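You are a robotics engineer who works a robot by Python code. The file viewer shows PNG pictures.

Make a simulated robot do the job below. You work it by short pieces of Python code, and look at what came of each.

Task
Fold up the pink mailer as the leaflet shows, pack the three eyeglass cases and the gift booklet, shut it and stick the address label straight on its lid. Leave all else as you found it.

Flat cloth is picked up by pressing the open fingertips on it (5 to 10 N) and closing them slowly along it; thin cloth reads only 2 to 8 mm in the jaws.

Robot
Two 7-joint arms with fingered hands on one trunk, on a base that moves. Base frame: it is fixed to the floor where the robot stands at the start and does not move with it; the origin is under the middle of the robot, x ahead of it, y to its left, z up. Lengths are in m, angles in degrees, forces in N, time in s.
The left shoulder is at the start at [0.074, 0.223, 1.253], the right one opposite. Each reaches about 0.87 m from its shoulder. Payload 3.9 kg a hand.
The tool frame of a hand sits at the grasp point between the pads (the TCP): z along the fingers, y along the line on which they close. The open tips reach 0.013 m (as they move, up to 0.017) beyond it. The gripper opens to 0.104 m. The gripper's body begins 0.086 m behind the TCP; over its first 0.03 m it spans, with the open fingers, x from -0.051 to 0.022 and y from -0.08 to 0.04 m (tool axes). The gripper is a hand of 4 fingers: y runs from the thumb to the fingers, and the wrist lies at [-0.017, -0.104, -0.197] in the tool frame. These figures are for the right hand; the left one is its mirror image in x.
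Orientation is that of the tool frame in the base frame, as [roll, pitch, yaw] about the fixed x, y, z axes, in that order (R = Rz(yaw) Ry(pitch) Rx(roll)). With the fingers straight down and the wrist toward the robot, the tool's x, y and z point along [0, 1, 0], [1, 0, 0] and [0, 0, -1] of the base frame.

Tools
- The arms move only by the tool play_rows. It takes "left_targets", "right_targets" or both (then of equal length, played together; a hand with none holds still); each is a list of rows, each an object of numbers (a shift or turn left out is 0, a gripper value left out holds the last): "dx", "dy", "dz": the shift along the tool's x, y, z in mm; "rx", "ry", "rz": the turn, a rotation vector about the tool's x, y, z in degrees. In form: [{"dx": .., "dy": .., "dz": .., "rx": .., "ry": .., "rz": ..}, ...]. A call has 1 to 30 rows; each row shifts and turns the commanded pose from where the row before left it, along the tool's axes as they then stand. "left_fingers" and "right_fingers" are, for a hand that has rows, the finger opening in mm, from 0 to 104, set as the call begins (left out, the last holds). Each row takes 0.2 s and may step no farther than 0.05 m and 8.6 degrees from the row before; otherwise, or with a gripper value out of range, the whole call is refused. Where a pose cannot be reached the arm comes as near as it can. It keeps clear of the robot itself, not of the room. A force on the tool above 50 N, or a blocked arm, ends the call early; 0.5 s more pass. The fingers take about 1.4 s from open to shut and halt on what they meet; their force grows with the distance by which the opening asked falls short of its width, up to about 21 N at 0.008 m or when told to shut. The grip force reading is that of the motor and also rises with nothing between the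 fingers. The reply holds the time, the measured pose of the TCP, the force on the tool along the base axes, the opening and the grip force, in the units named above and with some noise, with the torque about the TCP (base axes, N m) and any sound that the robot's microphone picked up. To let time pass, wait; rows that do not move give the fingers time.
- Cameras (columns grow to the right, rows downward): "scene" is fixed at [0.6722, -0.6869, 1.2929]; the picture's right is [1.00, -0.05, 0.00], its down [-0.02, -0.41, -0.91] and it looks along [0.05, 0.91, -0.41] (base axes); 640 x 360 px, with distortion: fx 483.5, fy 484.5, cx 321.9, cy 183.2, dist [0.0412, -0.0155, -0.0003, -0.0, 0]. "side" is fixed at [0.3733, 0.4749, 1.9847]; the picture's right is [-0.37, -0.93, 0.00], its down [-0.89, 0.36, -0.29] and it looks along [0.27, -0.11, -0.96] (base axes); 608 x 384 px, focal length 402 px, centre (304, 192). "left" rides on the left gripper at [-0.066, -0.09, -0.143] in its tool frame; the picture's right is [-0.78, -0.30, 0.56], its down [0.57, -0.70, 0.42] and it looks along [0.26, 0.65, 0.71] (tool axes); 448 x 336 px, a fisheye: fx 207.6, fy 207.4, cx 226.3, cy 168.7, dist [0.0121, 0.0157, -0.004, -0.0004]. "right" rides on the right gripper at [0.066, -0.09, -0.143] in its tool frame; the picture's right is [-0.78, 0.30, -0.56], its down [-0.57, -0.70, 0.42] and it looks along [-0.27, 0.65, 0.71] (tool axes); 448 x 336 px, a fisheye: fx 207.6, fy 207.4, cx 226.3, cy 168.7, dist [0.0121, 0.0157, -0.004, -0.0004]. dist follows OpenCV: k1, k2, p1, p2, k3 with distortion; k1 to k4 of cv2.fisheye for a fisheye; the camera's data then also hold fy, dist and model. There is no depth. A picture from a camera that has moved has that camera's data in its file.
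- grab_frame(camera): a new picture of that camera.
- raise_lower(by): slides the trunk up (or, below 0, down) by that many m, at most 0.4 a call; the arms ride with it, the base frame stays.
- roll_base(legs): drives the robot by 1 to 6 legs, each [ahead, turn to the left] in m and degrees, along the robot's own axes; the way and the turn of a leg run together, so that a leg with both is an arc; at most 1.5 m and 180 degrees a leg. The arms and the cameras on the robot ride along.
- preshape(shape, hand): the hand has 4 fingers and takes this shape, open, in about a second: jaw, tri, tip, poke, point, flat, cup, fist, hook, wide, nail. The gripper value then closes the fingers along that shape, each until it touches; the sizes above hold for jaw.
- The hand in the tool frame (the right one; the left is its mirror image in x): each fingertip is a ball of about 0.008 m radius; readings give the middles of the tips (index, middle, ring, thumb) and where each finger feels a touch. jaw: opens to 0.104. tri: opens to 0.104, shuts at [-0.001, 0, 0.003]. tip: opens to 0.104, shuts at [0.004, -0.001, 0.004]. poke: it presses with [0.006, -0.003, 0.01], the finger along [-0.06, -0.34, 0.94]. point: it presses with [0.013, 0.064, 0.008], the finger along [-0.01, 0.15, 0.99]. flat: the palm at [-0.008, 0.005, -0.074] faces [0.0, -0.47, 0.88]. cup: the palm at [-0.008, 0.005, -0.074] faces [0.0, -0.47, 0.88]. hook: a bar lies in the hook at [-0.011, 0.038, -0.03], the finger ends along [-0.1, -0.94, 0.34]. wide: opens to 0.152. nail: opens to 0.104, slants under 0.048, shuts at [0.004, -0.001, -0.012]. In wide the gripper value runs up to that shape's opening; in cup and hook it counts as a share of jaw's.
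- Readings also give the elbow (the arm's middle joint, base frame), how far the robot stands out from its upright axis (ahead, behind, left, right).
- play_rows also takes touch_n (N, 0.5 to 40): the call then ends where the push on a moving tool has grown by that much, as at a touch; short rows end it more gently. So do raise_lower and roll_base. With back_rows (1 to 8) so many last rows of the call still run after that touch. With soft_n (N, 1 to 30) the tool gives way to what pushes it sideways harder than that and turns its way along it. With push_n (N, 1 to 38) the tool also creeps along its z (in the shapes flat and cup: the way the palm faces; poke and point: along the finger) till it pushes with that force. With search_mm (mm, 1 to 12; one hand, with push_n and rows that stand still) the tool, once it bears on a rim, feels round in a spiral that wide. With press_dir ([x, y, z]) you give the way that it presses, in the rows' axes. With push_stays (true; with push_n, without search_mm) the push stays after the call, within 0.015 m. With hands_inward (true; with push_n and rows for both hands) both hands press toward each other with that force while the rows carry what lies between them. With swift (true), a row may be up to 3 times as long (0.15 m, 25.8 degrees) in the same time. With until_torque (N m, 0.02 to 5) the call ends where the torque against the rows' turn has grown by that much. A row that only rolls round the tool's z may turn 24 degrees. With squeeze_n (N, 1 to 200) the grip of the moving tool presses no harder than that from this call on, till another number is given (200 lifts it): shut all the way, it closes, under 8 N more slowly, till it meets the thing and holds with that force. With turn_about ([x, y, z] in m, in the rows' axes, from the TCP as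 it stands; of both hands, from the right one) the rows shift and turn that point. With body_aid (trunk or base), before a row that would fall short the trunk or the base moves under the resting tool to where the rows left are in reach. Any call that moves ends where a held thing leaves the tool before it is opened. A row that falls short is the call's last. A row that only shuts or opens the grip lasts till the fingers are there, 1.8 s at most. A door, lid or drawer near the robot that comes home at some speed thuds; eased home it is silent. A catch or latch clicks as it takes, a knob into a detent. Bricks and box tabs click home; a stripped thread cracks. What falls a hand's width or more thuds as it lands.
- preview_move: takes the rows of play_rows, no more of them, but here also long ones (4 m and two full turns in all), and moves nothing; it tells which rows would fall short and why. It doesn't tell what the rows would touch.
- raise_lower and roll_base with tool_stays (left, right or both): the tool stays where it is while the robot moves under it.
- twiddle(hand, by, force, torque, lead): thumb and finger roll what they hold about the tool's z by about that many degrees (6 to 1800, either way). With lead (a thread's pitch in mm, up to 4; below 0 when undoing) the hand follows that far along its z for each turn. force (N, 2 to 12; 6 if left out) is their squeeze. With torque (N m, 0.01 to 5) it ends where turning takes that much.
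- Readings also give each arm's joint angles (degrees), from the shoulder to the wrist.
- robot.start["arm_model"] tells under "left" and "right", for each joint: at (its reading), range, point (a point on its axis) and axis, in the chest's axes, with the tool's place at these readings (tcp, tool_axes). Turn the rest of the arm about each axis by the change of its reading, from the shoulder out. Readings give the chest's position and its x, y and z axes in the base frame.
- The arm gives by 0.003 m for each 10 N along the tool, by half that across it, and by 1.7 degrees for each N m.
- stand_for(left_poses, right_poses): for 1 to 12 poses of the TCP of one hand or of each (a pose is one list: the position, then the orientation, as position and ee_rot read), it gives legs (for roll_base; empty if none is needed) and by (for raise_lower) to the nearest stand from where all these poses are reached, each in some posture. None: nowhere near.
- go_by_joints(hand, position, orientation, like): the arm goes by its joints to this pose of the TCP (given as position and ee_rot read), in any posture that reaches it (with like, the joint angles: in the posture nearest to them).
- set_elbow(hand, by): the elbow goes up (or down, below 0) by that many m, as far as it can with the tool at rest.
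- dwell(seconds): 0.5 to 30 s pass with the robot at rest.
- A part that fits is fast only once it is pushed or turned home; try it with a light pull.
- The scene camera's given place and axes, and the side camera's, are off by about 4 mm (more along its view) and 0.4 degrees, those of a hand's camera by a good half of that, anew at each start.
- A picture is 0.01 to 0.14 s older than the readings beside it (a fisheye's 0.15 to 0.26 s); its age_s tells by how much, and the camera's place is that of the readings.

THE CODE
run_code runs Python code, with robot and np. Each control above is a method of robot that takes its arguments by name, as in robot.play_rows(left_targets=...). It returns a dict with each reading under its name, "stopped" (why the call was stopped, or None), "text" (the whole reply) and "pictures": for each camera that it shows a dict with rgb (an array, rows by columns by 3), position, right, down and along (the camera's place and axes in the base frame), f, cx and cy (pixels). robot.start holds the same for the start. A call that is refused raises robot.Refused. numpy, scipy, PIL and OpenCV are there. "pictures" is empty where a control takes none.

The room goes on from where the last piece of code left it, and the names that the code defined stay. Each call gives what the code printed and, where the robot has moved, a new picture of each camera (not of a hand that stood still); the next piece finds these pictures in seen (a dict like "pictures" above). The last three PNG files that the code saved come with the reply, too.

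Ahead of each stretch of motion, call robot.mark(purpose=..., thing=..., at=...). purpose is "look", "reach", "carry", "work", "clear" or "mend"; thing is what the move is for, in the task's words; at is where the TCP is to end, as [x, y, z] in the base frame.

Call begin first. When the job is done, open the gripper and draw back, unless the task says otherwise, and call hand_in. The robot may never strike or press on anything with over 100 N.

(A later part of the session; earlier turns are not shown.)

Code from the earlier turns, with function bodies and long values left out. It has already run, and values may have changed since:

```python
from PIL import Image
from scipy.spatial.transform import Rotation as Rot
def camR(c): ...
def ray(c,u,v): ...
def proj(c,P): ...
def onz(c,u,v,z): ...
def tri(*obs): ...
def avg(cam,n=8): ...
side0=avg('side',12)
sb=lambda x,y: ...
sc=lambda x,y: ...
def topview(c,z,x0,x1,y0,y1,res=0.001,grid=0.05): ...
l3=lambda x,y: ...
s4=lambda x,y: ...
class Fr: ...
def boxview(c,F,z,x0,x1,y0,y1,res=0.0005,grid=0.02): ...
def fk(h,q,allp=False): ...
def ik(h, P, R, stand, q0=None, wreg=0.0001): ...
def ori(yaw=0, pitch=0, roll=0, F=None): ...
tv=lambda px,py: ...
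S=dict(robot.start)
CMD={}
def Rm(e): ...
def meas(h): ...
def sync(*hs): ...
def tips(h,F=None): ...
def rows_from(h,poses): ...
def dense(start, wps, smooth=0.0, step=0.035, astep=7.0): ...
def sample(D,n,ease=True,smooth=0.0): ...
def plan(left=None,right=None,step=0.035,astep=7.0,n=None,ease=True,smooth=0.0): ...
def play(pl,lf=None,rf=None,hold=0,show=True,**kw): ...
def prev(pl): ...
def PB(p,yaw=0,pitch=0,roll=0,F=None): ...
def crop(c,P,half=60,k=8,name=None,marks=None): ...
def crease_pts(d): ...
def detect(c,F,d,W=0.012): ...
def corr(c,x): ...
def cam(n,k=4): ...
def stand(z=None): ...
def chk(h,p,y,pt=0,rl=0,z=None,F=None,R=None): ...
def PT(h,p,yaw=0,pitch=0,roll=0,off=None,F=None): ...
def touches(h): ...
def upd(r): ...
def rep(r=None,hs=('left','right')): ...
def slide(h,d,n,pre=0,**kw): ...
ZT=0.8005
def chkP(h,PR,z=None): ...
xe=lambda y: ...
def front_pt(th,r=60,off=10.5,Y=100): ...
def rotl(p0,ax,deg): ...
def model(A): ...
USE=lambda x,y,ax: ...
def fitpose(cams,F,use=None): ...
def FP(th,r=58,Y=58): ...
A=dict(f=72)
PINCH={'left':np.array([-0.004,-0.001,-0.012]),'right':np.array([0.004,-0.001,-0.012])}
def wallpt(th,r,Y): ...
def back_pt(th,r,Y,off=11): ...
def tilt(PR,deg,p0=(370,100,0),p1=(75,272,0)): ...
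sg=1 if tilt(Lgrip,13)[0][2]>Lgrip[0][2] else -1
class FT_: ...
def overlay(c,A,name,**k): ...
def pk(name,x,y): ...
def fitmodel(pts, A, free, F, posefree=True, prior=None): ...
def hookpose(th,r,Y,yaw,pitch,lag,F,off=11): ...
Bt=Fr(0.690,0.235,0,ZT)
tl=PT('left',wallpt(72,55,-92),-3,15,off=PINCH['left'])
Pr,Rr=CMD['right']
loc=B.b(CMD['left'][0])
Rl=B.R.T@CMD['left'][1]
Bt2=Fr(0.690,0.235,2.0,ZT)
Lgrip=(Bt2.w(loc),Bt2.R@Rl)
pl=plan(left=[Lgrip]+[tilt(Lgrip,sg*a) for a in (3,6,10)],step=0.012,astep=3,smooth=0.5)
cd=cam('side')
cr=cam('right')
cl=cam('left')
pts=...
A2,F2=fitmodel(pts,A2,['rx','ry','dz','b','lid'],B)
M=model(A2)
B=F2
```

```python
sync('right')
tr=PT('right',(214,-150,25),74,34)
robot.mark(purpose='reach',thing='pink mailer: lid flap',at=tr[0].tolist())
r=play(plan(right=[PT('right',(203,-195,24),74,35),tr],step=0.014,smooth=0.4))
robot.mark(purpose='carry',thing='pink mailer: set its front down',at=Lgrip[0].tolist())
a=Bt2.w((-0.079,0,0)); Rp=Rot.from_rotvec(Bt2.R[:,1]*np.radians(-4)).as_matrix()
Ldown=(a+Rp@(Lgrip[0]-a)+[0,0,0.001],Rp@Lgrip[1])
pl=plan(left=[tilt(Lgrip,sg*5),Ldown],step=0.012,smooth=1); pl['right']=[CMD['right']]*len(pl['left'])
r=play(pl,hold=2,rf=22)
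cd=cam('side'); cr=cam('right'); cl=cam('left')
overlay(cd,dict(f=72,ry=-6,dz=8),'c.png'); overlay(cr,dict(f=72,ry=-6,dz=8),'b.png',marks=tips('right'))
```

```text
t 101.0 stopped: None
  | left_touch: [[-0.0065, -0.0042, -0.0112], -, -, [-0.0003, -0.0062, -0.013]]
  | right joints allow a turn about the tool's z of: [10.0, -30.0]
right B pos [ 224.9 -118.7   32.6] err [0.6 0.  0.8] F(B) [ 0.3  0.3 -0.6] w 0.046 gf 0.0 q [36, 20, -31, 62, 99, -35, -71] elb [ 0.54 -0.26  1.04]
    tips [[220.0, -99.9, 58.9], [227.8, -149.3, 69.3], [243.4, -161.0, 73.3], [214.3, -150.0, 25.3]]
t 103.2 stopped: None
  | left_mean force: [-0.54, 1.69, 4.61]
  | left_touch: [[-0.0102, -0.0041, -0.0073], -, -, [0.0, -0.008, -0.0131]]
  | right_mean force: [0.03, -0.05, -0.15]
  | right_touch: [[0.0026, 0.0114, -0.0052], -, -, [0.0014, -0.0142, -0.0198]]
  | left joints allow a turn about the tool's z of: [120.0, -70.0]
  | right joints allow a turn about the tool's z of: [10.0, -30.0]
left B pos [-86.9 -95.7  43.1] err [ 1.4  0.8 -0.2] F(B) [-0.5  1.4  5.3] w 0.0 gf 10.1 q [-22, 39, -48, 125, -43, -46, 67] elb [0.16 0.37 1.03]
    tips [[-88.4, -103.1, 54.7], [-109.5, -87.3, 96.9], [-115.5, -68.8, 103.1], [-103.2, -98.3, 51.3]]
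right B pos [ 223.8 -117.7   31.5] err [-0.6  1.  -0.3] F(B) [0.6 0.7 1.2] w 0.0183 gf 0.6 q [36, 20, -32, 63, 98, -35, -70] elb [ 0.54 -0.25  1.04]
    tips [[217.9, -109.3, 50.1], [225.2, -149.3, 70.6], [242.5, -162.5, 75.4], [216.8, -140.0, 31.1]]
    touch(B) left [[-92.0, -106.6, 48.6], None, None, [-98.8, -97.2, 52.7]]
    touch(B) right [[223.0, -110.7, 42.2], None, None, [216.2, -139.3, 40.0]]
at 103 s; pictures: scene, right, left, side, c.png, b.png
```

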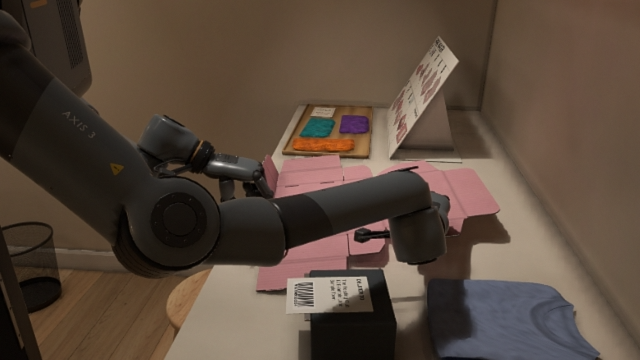

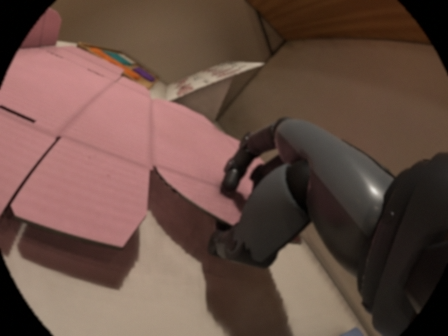

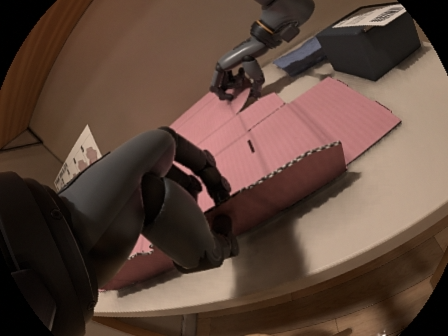

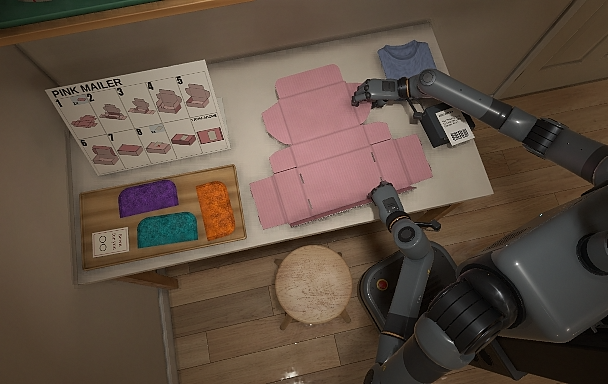

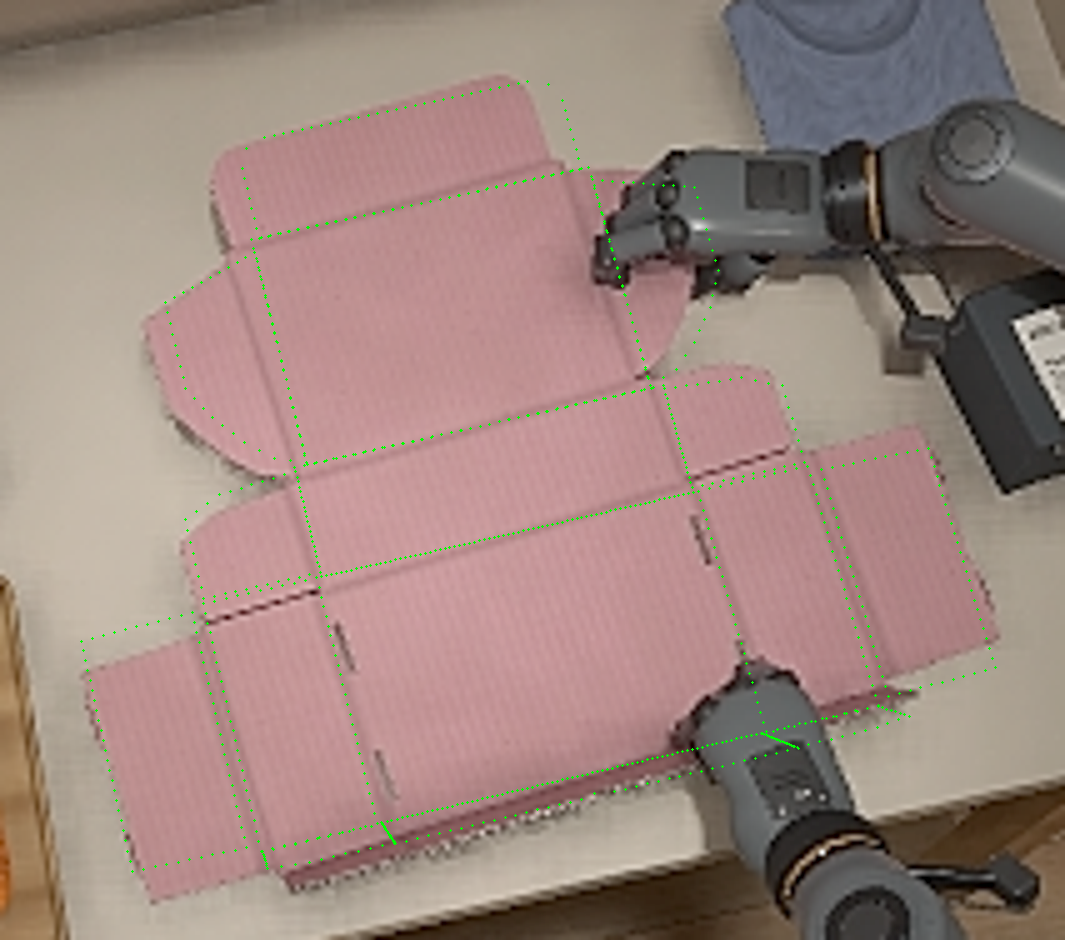

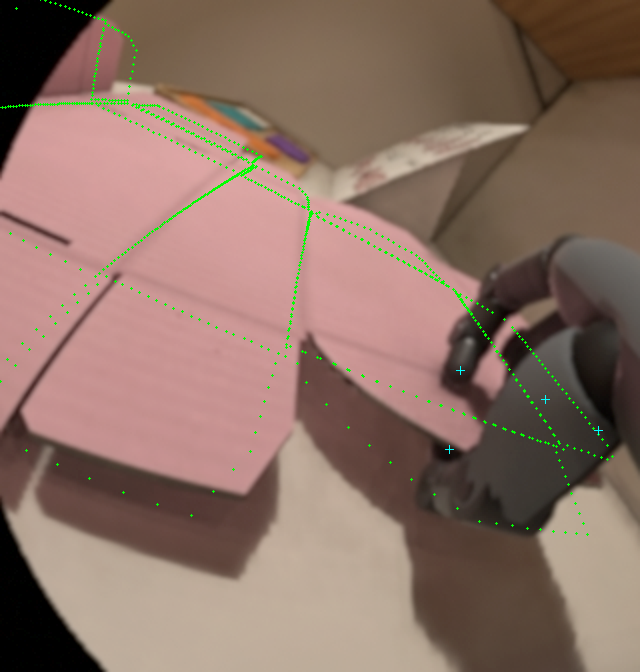

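```python
robot.mark(purpose='clear',thing='pink mailer: front wall',at=B.w((-0.03,0.17,0.07)).tolist())
P,R=CMD['left']
pl=plan(left=[(P+[-0.006,0,0.06],R),PB((-70,30,115),-35,12),PB((-30,178,75),-86,14)],smooth=0.8)
pl['left']=[(P,R)]*2+pl['left']
r=play(pl,lf=40)
r=upd(robot.preshape(shape='flat',hand='left')); sync('left'); print(S['left_fingertips'])
cd=cam('side'); cr=cam('right'); cl=cam('left'); rep()
overlay(cd,dict(f=72,ry=-6,dz=8),'c.png'); overlay(cr,dict(f=72,ry=-6,dz=8),'b.png',marks=tips('right'));overlay(cl,dict(f=72,ry=-6,dz=8),'a.png',marks=tips('left'))
```

```text
t 104.7 stopped: stopped in row 1 (right hand): the held thing left the tool; the commanded pose is now the measured one
  | right_touch: [-, -, -, [0.0019, -0.0158, -0.0191]]
  | left joints allow a turn about the tool's z of: [120.0, -70.0]
  | stopped in row 1 (right hand): the held thing left the tool; the commanded pose is now the measured one
left B pos [-86.9 -95.7  43.4] err [0. 0. 0.] F(B) [1.3 0.1 0.4] w 0.0008 gf 0.1 q [-22, 39, -48, 125, -44, -46, 68] elb [0.16 0.37 1.03]
    tips [[-86.1, -103.2, 56.3], [-109.5, -87.2, 97.3], [-115.5, -68.8, 103.4], [-105.3, -98.9, 50.5]]
[[-0.016, 0.0938, -0.0233], [0.0113, 0.0979, -0.0117], [0.0377, 0.0886, -0.0159], [-0.0461, 0.0533, -0.0448]]
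left B pos [-86.5 -95.5  42.9] err [0. 0. 0.] F(B) [-0.2  0.3  0.2] w 0.0961 gf 0.0 q [-22, 39, -48, 125, -44, -46, 68] elb [0.16 0.37 1.03]
    tips [[-4.6, -101.3, 96.3], [-0.2, -73.3, 86.7], [-13.6, -48.3, 87.5], [-45.9, -136.8, 103.1]]
right B pos [ 224.3 -117.6   31.1] err [-0.1  1.  -0.7] F(B) [ 0.  -0.9 -0.8] w 0.0221 gf 0.1 q [36, 20, -32, 63, 98, -35, -70] elb [ 0.54 -0.26  1.04]
    tips [[218.1, -106.6, 51.3], [227.1, -146.9, 68.1], [243.1, -159.8, 72.2], [218.0, -140.3, 30.3]]
at 106 s; pictures: scene, right, left, side, c.png, b.png, a.png
```

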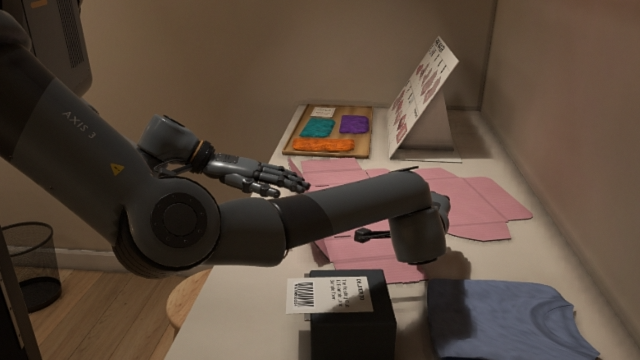

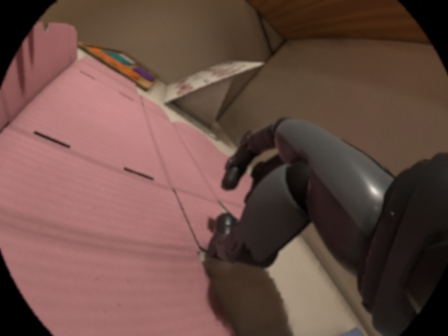

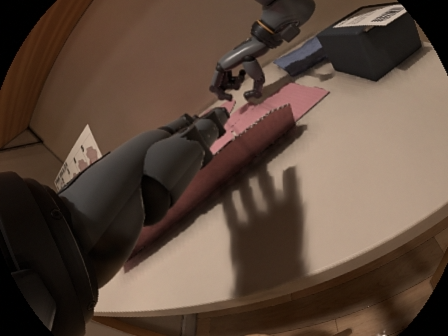

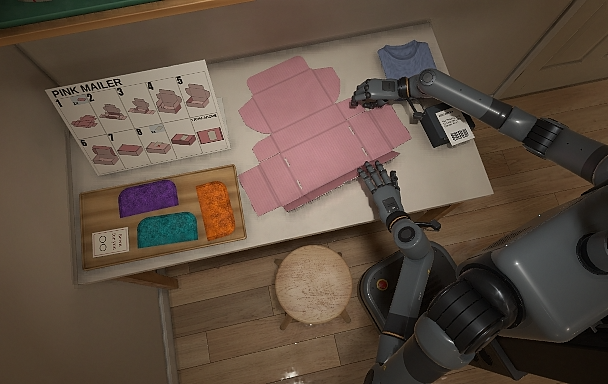

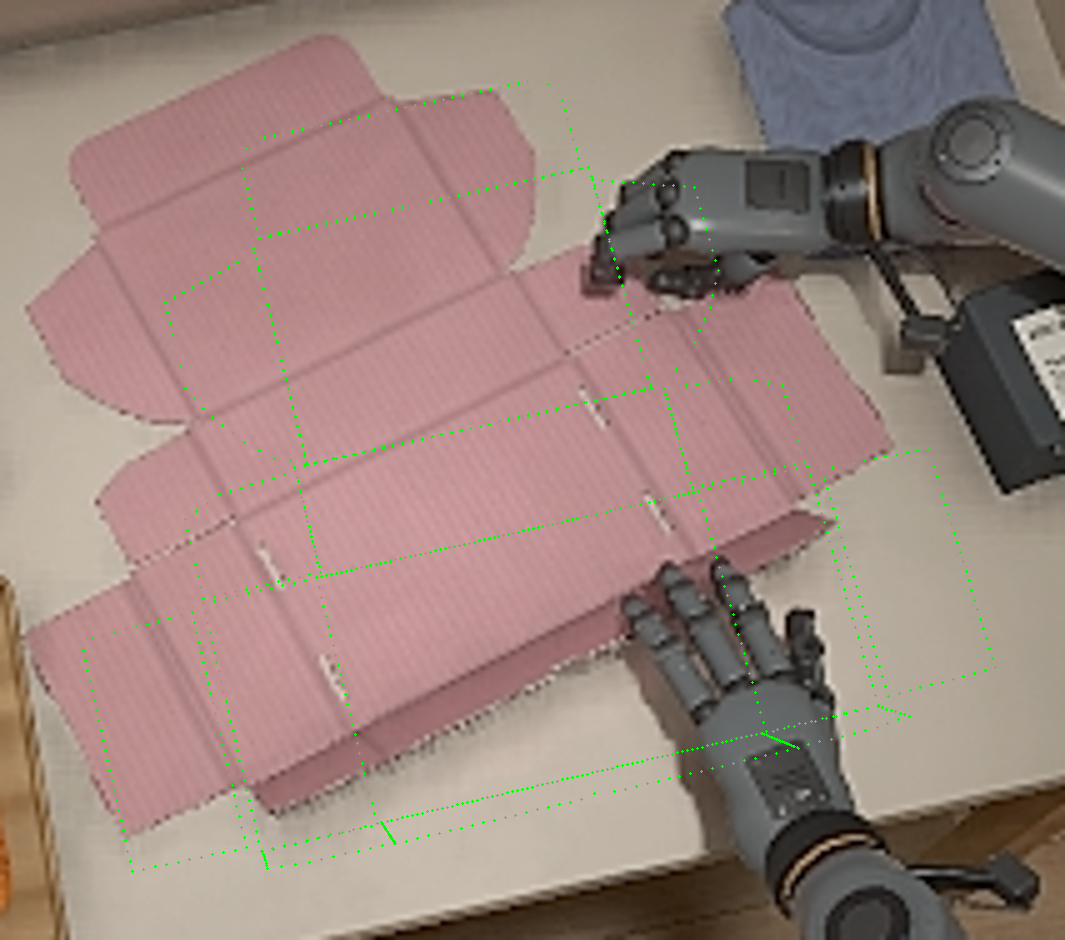

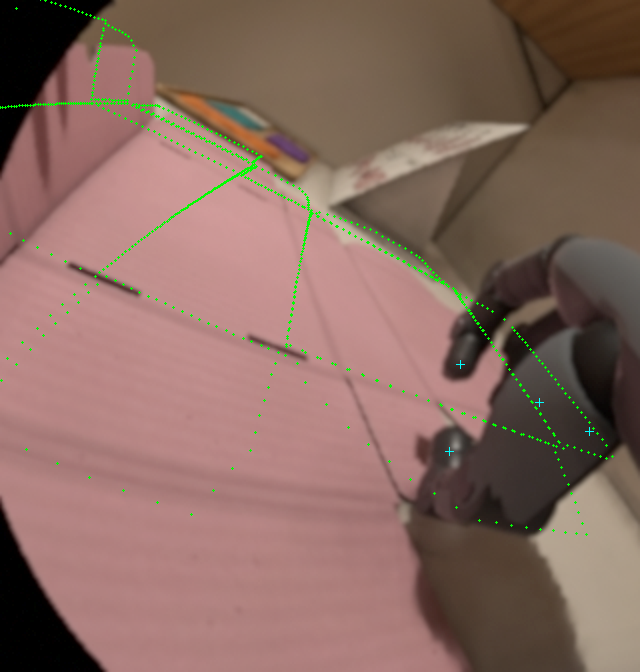

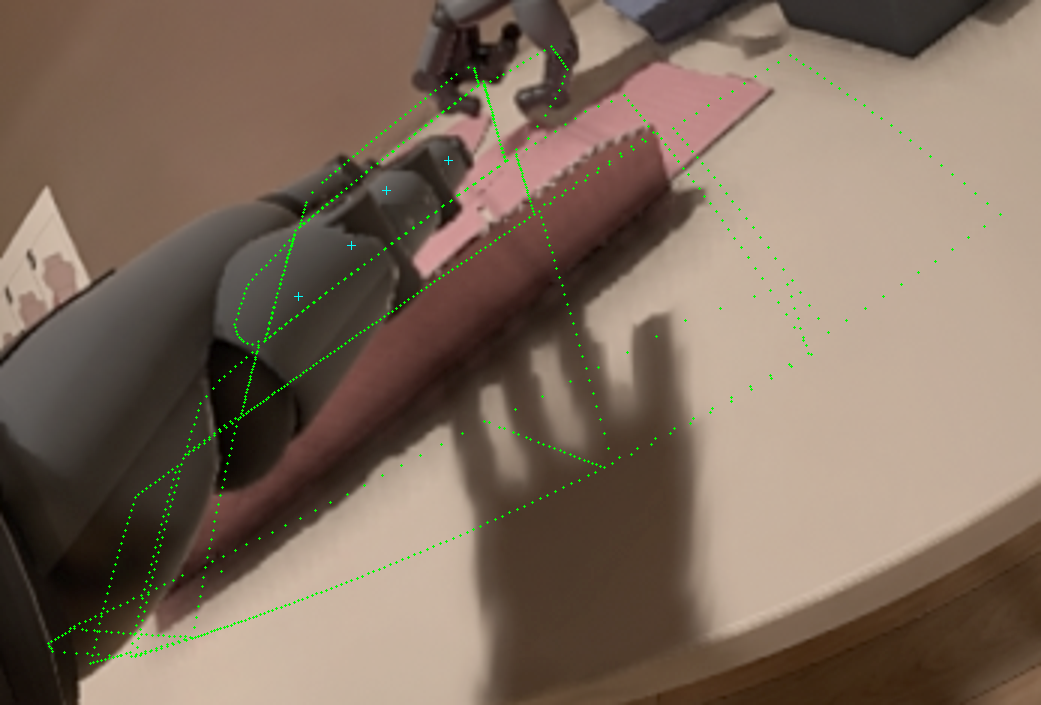

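```python
class Halt(Exception): pass
_play=play
def play(pl,ok=False,**kw):
    r=_play(pl,**kw)
    if r['stopped'] and not ok and 'touch_n' not in kw:
        if not kw.get('show',True): rep(r)
        raise Halt(r['stopped'])
    return r
pts=[('dR',5,pk('c.png',494,93)),('lid',3,pk('c.png',395,103)),('lid',0,pk('c.png',512,273)),('floor',1,pk('c.png',567,352)),('iR',3,pk('c.png',893,446)),('iL',2,pk('c.png',23,637)),('iL',3,pk('c.png',130,835)),('dL',5,pk('c.png',26,309)),('floor',2,pk('c.png',236,520))]
_,Bg=fitmodel(pts,dict(f=60),[],Fr(0.77,0.245,4,ZT)); cs=cam('scene'); B=fitpose([cd,cs],Bg)
overlay(cs,dict(f=60),'a.png'); overlay(cl,dict(f=60),'b.png',only=('f','efR','efL','floor'))
d=np.abs(cd['rgb'].astype(int)-side0['rgb']).astype(np.uint8)
Image.fromarray(np.clip(d[20:300,40:500]*3.,0,255).astype(np.uint8)).resize((1380,840)).save('c.png')
```

```text
pose [0.789  0.2379 6.3077] {'f': 60.0} res [0.  0.5 0.6 1.4 1.7 0.5 1.1 0.9 0.1 0.  0.5 0.5 0.2 0.3 0.3 0.1 0.1 0.3]
fit [0.788  0.239  6.2719] 50 0.14966680915509678
at 106 s; pictures: a.png, b.png, c.png
```

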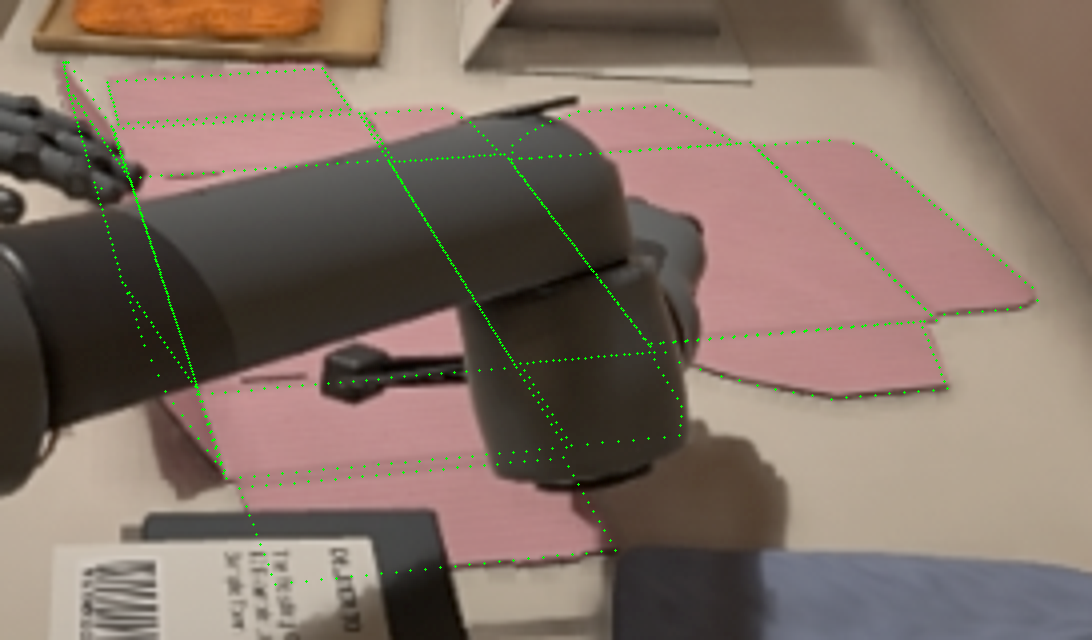

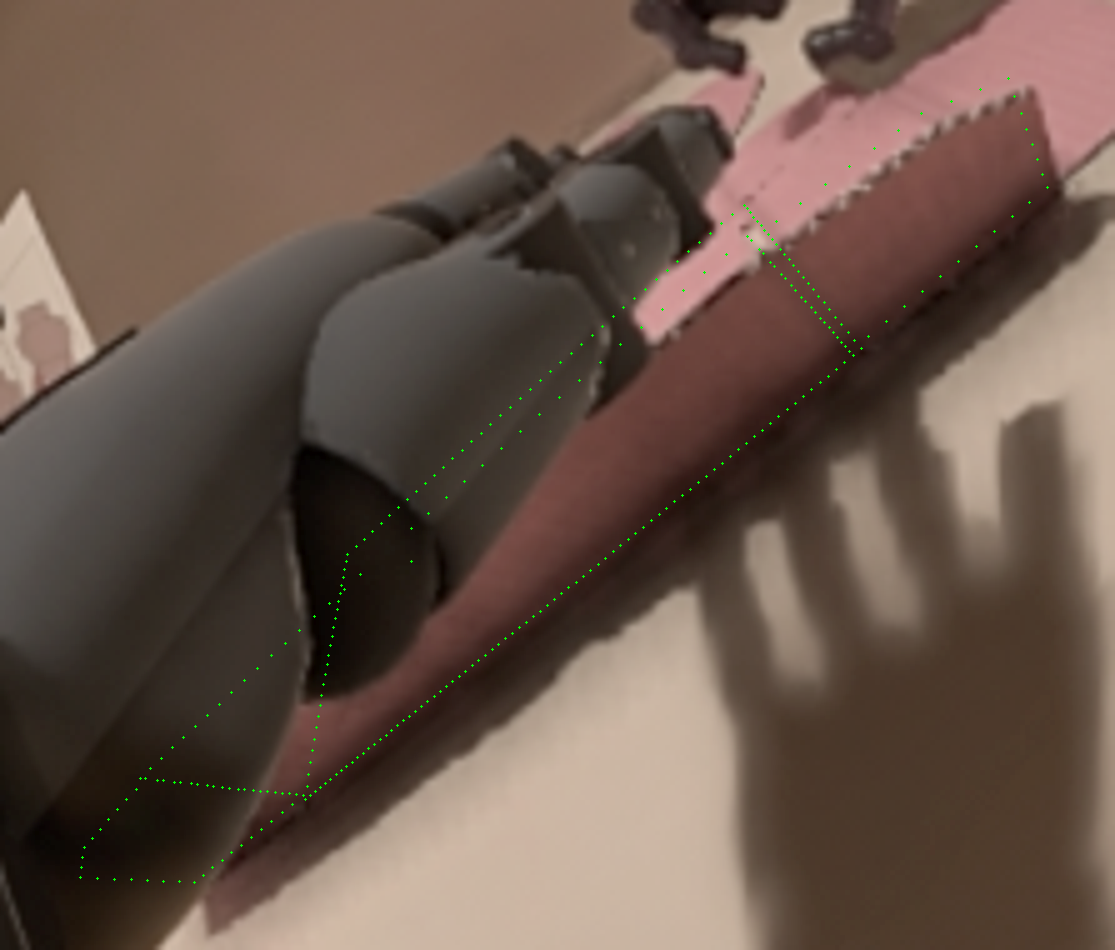

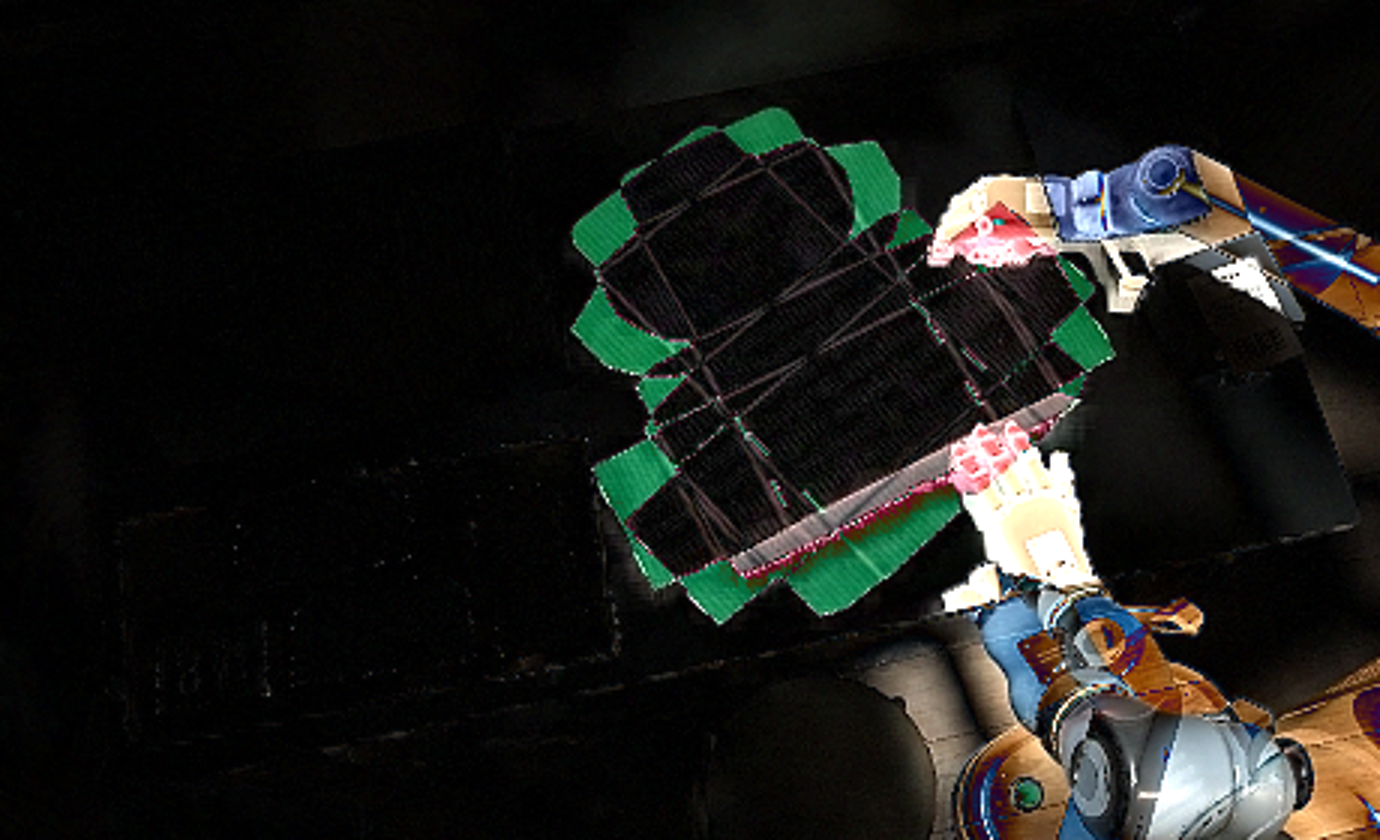

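```python
Bt=Fr(0.695,0.235,-3,ZT); sync()
tl=PT('left',wallpt(61,56,-92),-3,22,off=PINCH['left'])
robot.mark(purpose='mend',thing='pink mailer: front wall and lid flap',at=tl[0].tolist())
P,R=CMD['left']
pl=plan(left=[(tl[0]+[-0.02,0,0.055],tl[1])],right=[PT('right',(182,-245,32),72,33,F=Bt)],step=0.028)
r=play(pl,rf=46,show=False)
upd(robot.preshape(shape='nail',hand='left')); sync()
pl=plan(left=[(tl[0]+[-0.012,0,0.035],tl[1]),tl],step=0.014,smooth=0.5)
r=play(pl,lf=46)
cl=cam('left'); overlay(cl,dict(f=53),'a.png',marks=tips('left'))
```

```text
t 110.1 stopped: None
  | left joints allow a turn about the tool's z of: [120.0, -60.0]
left B pos [-100.3  -88.5   38.9] err [ 0.2 -0.2 -0.8] F(B) [ 0.1 -0.  -0.4] w 0.0481 gf 0.7 q [-7, 28, -47, 112, -38, -49, 66] elb [0.24 0.34 0.99]
    tips [[-80.1, -100.2, 60.6], [-119.3, -76.8, 80.5], [-125.2, -57.1, 85.8], [-133.8, -88.1, 35.0]]
at 110 s; pictures: scene, right, left, side, a.png
```

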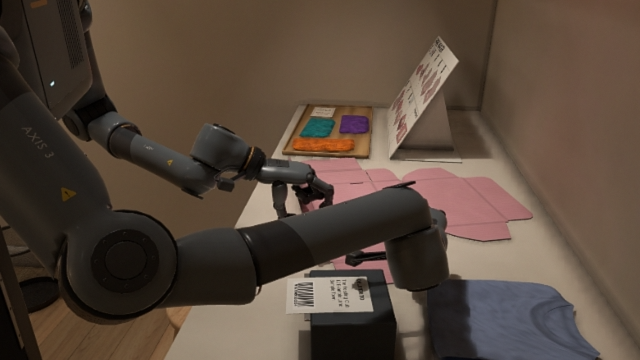

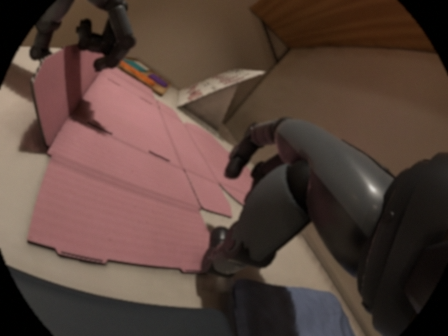

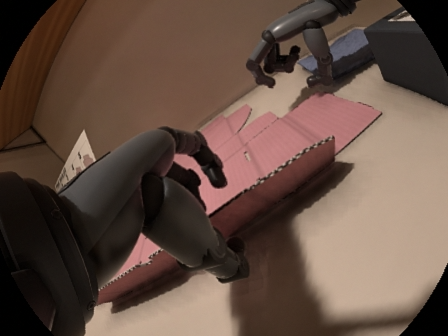

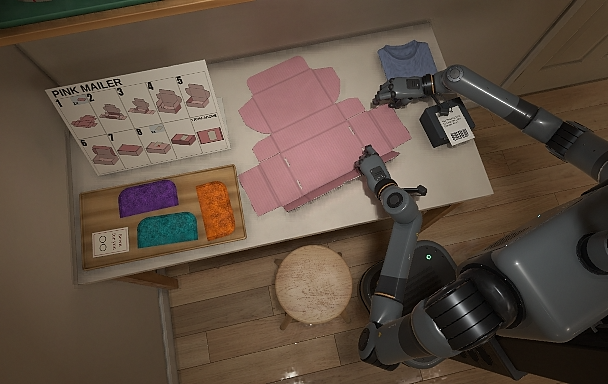

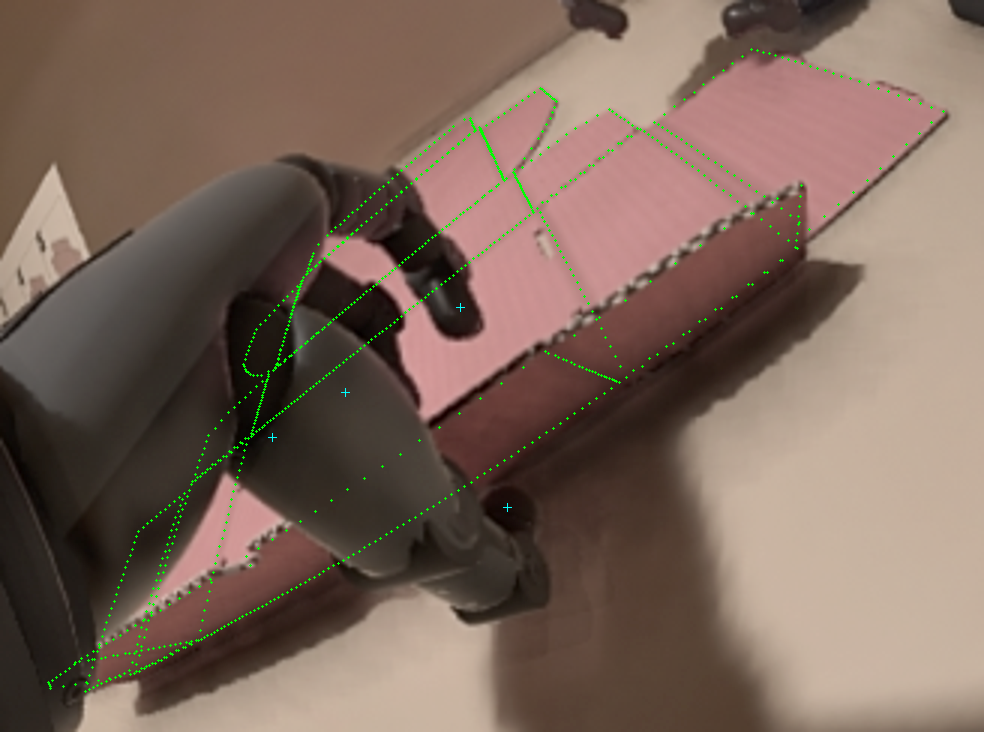

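```python
sync('left')
r=play({'left':[CMD['left']]},lf=0,squeeze_n=10,show=False)
loc=B.b(CMD['left'][0]); Rl=B.R.T@CMD['left'][1]
Bt2=Fr(0.690,0.240,2.0,ZT)
Lgrip=(Bt2.w(loc),Bt2.R@Rl); B=Bt2
robot.mark(purpose='mend',thing='pink mailer: tilt it to get under the lid',at=tilt(Lgrip,sg*10.5)[0].tolist())
pl=plan(left=[Lgrip]+[tilt(Lgrip,sg*a) for a in (3,6,10.5)],step=0.013,astep=3,smooth=0.7)
r=play(pl)
B=Fr(0.697,0.232,-5,ZT)
cd=cam('side'); cr=cam('right'); cl=cam('left')
A2=dict(f=62,rx=-6,ry=7.5,dz=46,lid=3,b=0)
overlay(cl,A2,'a.png',only=('lid','dR','ebR','t','b','sR','iR'),marks=tips('right')); overlay(cr,A2,'b.png',marks=tips('right')); overlay(cd,A2,'c.png')
```

```text
t 116.0 stopped: None
  | left_touch: [[-0.0057, -0.003, -0.0112], [0.0117, 0.0009, -0.0299], -, [-0.0019, -0.0053, -0.0121]]
  | left joints allow a turn about the tool's z of: [70.0, -80.0]
left B pos [-92.5 -77.3 111.1] err [ 0.9 -0.7  0. ] F(B) [-0.2 -0.5 -0.4] w 0.0001 gf 9.9 q [-22, 48, -42, 140, -25, -50, 65] elb [0.16 0.41 1.05]
    tips [[-94.2, -81.6, 123.6], [-110.8, -56.4, 163.1], [-114.0, -36.9, 165.7], [-108.3, -75.4, 119.9]]
    touch(B) left [[-98.8, -81.1, 121.7], [-99.7, -60.7, 137.6], None, [-101.1, -77.2, 121.3]]
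at 116 s; pictures: scene, left, side, a.png, b.png, c.png
```

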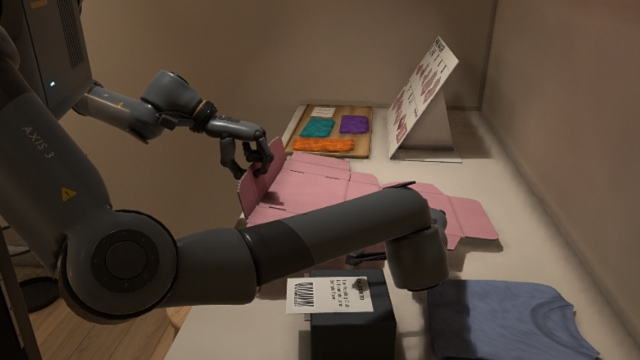

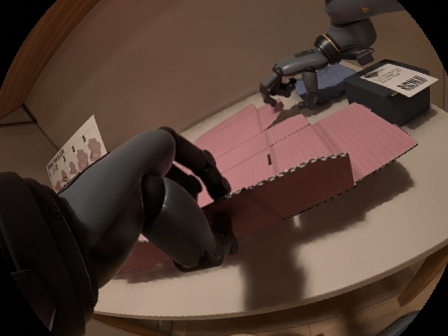

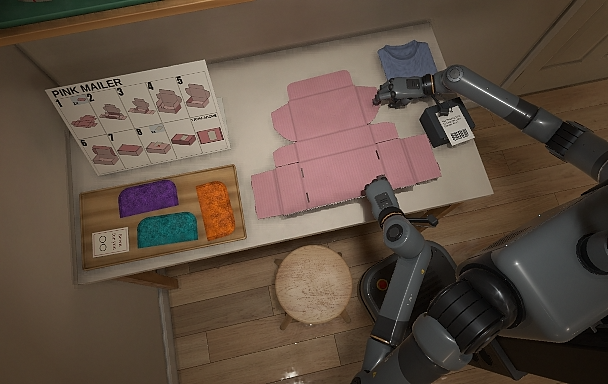

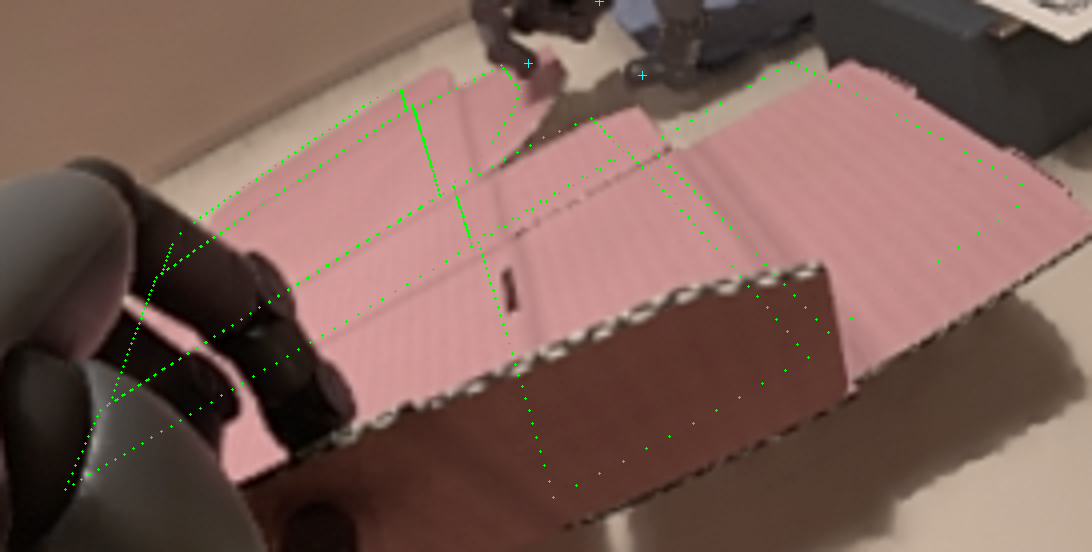

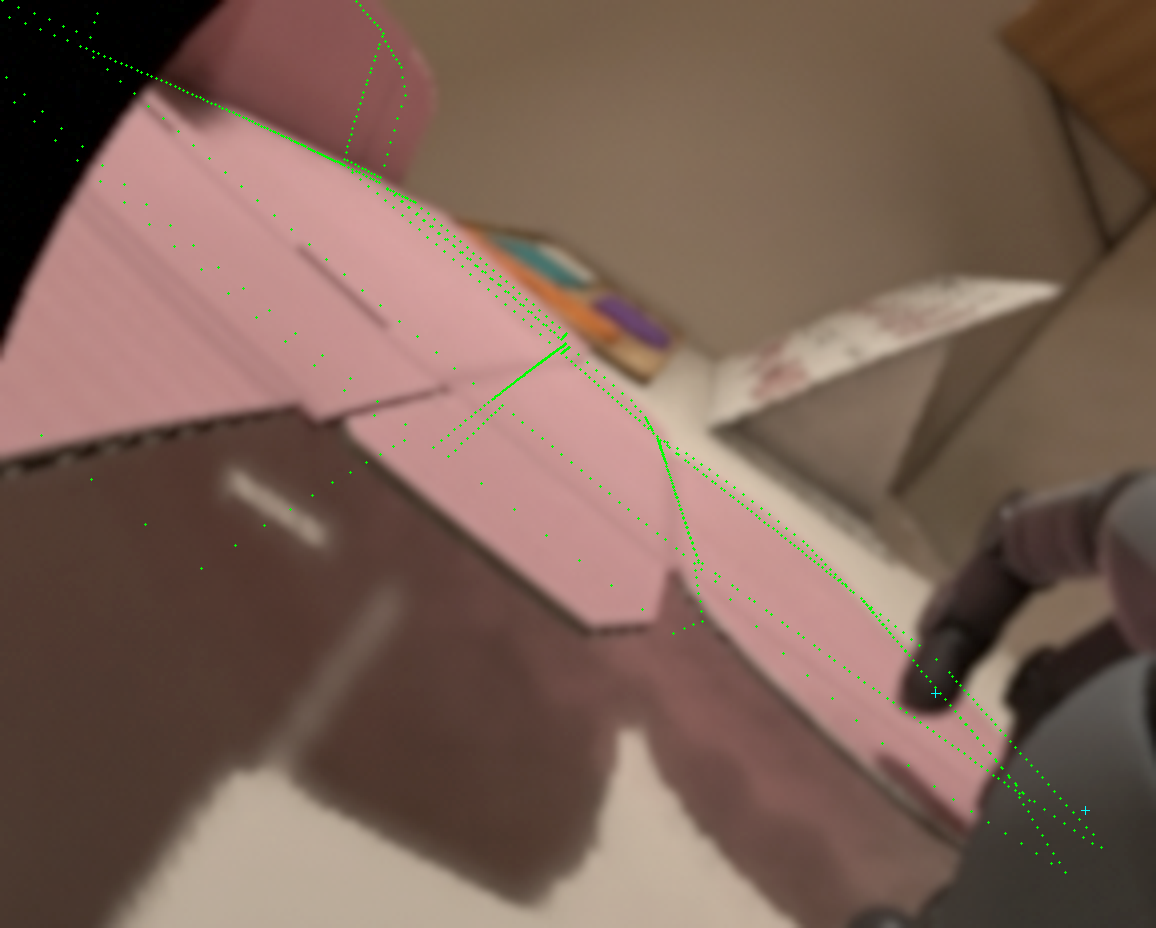

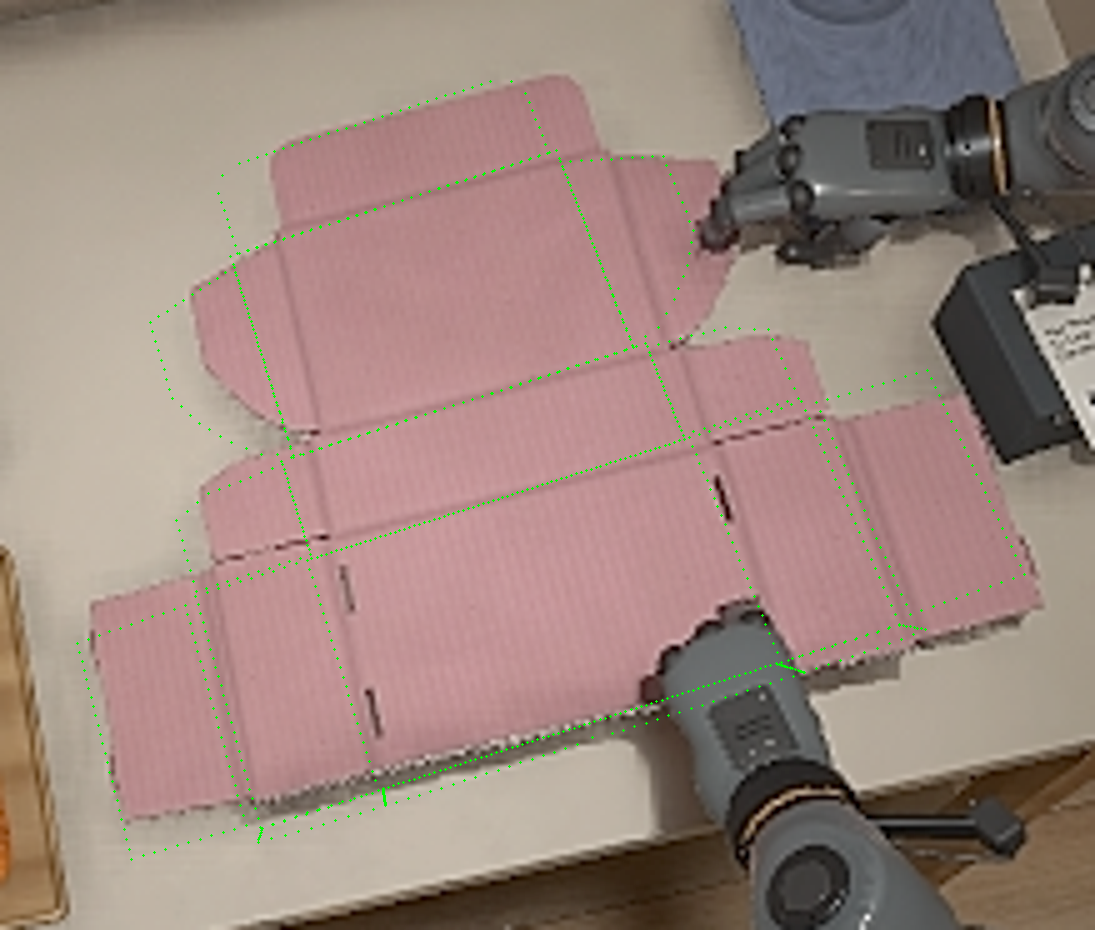

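```python
pts=[('dR',5,pk('c.png',715,161)),('lid',3,pk('c.png',604,153)),('lid',0,pk('c.png',676,347)),('floor',1,pk('c.png',712,443)),('iR',2,pk('c.png',963,393)),('iR',3,pk('c.png',1044,606)),('iL',2,pk('c.png',90,607)),('iL',3,pk('c.png',125,822)),('dL',5,pk('c.png',190,290)),('floor',2,pk('c.png',330,536)),
('dR',5,pk('a.png',548,47)),('lid',0,pk('a.png',488,173)),('iR',2,pk('a.png',850,60)),('floor',1,pk('a.png',514,236)),('lid',0,pk('b.png',674,570)),('floor',1,pk('b.png',450,386)),('ebR',2,pk('b.png',587,630)),('ebR',1,pk('b.png',345,425))]
A2,F2=fitmodel(pts,A2,['rx','ry','dz','b','lid'],B)
M=model(A2); B=F2
print(M['dR'].round(1)); rep()
zf=M['dR'][4][2]
assert 37<zf<50
sync('right')
tr=PT('right',(218,-146,zf-16),76,33)
robot.mark(purpose='reach',thing='pink mailer: lid flap',at=tr[0].tolist())
r=play(plan(right=[PT('right',(207,-196,zf-16),76,33),tr],step=0.014,smooth=0.4))
robot.mark(purpose='carry',thing='pink mailer: set its front down',at=Lgrip[0].tolist())
a=Bt2.w((-0.079,0,0)); Rp=Rot.from_rotvec(Bt2.R[:,1]*np.radians(-2)).as_matrix()
Ldown=(a+Rp@(Lgrip[0]-a)+[0.002,-0.002,0.002],Rp@Lgrip[1])
pl=plan(left=[tilt(Lgrip,sg*5),Ldown],step=0.012,smooth=1)
r=play(pl,hold=2); rep(None,('right',))
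cd=cam('side'); cr=cam('right')
overlay(cd,dict(f=62,ry=-6,dz=8),'c.png'); overlay(cr,dict(f=62,ry=-6,dz=8),'b.png',marks=tips('right'))
```

```text
pose [ 0.6964  0.2231 -9.6518] {'f': 62.0, 'rx': -6.1, 'ry': 8.0, 'dz': 47.9, 'lid': 4.0, 'b': 0.3} res [0.2 0.1 1.2 1.  1.1 0.9 1.3 0.4 0.1 0.4 0.1 0.2 0.7 0.7 0.6 0.4 0.3 0.1
 0.5 0.5 0.5 0.1 1.8 2.6 0.3 1.  0.3 0.  0.1 0.3 0.6 0.3 2.3 0.8 0.1 0.5]
[[ 151.8 -113.4   40.6]
 [ 158.8 -132.3   42.2]
 [ 173.7 -148.4   43. ]
 [ 193.7 -164.4   43.4]
 [ 216.7 -176.5   43.2]
 [ 275.5 -176.9   39.4]
 [ 295.5 -114.4   31.5]]
left B pos [-84.1 -78.8 111.1] err [ 1.  -0.5  0. ] F(B) [-0.1 -0.5 -0.4] w 0.0001 gf 9.9 q [-22, 48, -42, 140, -25, -50, 65] elb [0.16 0.41 1.05]
    tips [[-84.9, -83.3, 123.6], [-106.3, -62.0, 163.1], [-113.4, -43.5, 165.7], [-100.0, -80.2, 119.9]]
right B pos [ 212.9 -179.4   37.8] err [-0.   0.1 -0.1] F(B) [0.9 0.3 1. ] w 0.0463 gf 0.0 q [28, 29, -29, 75, 100, -41, -70] elb [ 0.51 -0.32  1.04]
    tips [[206.2, -159.1, 64.2], [218.2, -207.8, 75.1], [235.3, -219.3, 79.4], [206.9, -213.1, 31.1]]
    touch(B) left [[-89.6, -83.7, 121.7], [-94.6, -64.0, 137.6], None, [-92.6, -80.4, 121.3]]
t 117.6 stopped: None
  | left_touch: [[-0.0062, -0.0024, -0.0108], -, -, [0.0004, -0.0049, -0.0106]]
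  | right_touch: [-, -, -, [-0.0021, -0.0385, -0.035]]
  | right joints allow a turn about the tool's z of: [10.0, -30.0]
right B pos [ 228.3 -112.6   35.1] err [1.1 1.6 1.7] F(B) [-0.6 -0.  -0.7] w 0.0463 gf 0.1 q [35, 21, -32, 64, 96, -35, -66] elb [ 0.54 -0.26  1.04]
    tips [[223.0, -91.7, 61.4], [232.5, -140.9, 72.7], [249.0, -153.2, 76.9], [220.5, -146.0, 28.7]]
    touch(B) right [None, None, None, [217.8, -162.9, 43.8]]
t 120.4 stopped: None
  | left_mean force: [-0.36, -0.45, 0.95]
  | left_touch: [[-0.0082, -0.0037, -0.0079], -, -, [0.0006, -0.0069, -0.0121]]
  | right_mean force: [0.12, -0.28, -0.47]
  | right_touch: [-, -, -, [-0.0019, -0.0402, -0.0275]]
  | left joints allow a turn about the tool's z of: [120.0, -70.0]
left B pos [-87.8 -94.3  41.8] err [ 0.7 -1.1  1.7] F(B) [-1.3  0.2  3.1] w 0.0001 gf 10.0 q [-26, 38, -46, 122, -54, -40, 75] elb [0.14 0.36 1.03]
    tips [[-89.7, -101.0, 53.2], [-114.8, -86.8, 93.7], [-122.2, -69.0, 98.8], [-104.5, -97.1, 48.7]]
    touch(B) left [[-93.1, -103.4, 47.5], None, None, [-99.0, -95.4, 50.0]]
right B pos [ 228.  -113.    35.6] err [0.7 1.3 2.2] F(B) [ 0.5  0.7 -0.4] w 0.0467 gf 0.0 q [35, 21, -32, 64, 96, -35, -67] elb [ 0.54 -0.26  1.05]
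    tips [[222.6, -92.1, 61.9], [232.1, -141.3, 73.1], [248.6, -153.7, 77.3], [220.2, -146.3, 29.2]]
    touch(B) right [None, None, None, [217.9, -160.6, 37.0]]
at 120 s; pictures: scene, right, left, side, c.png, b.png
```

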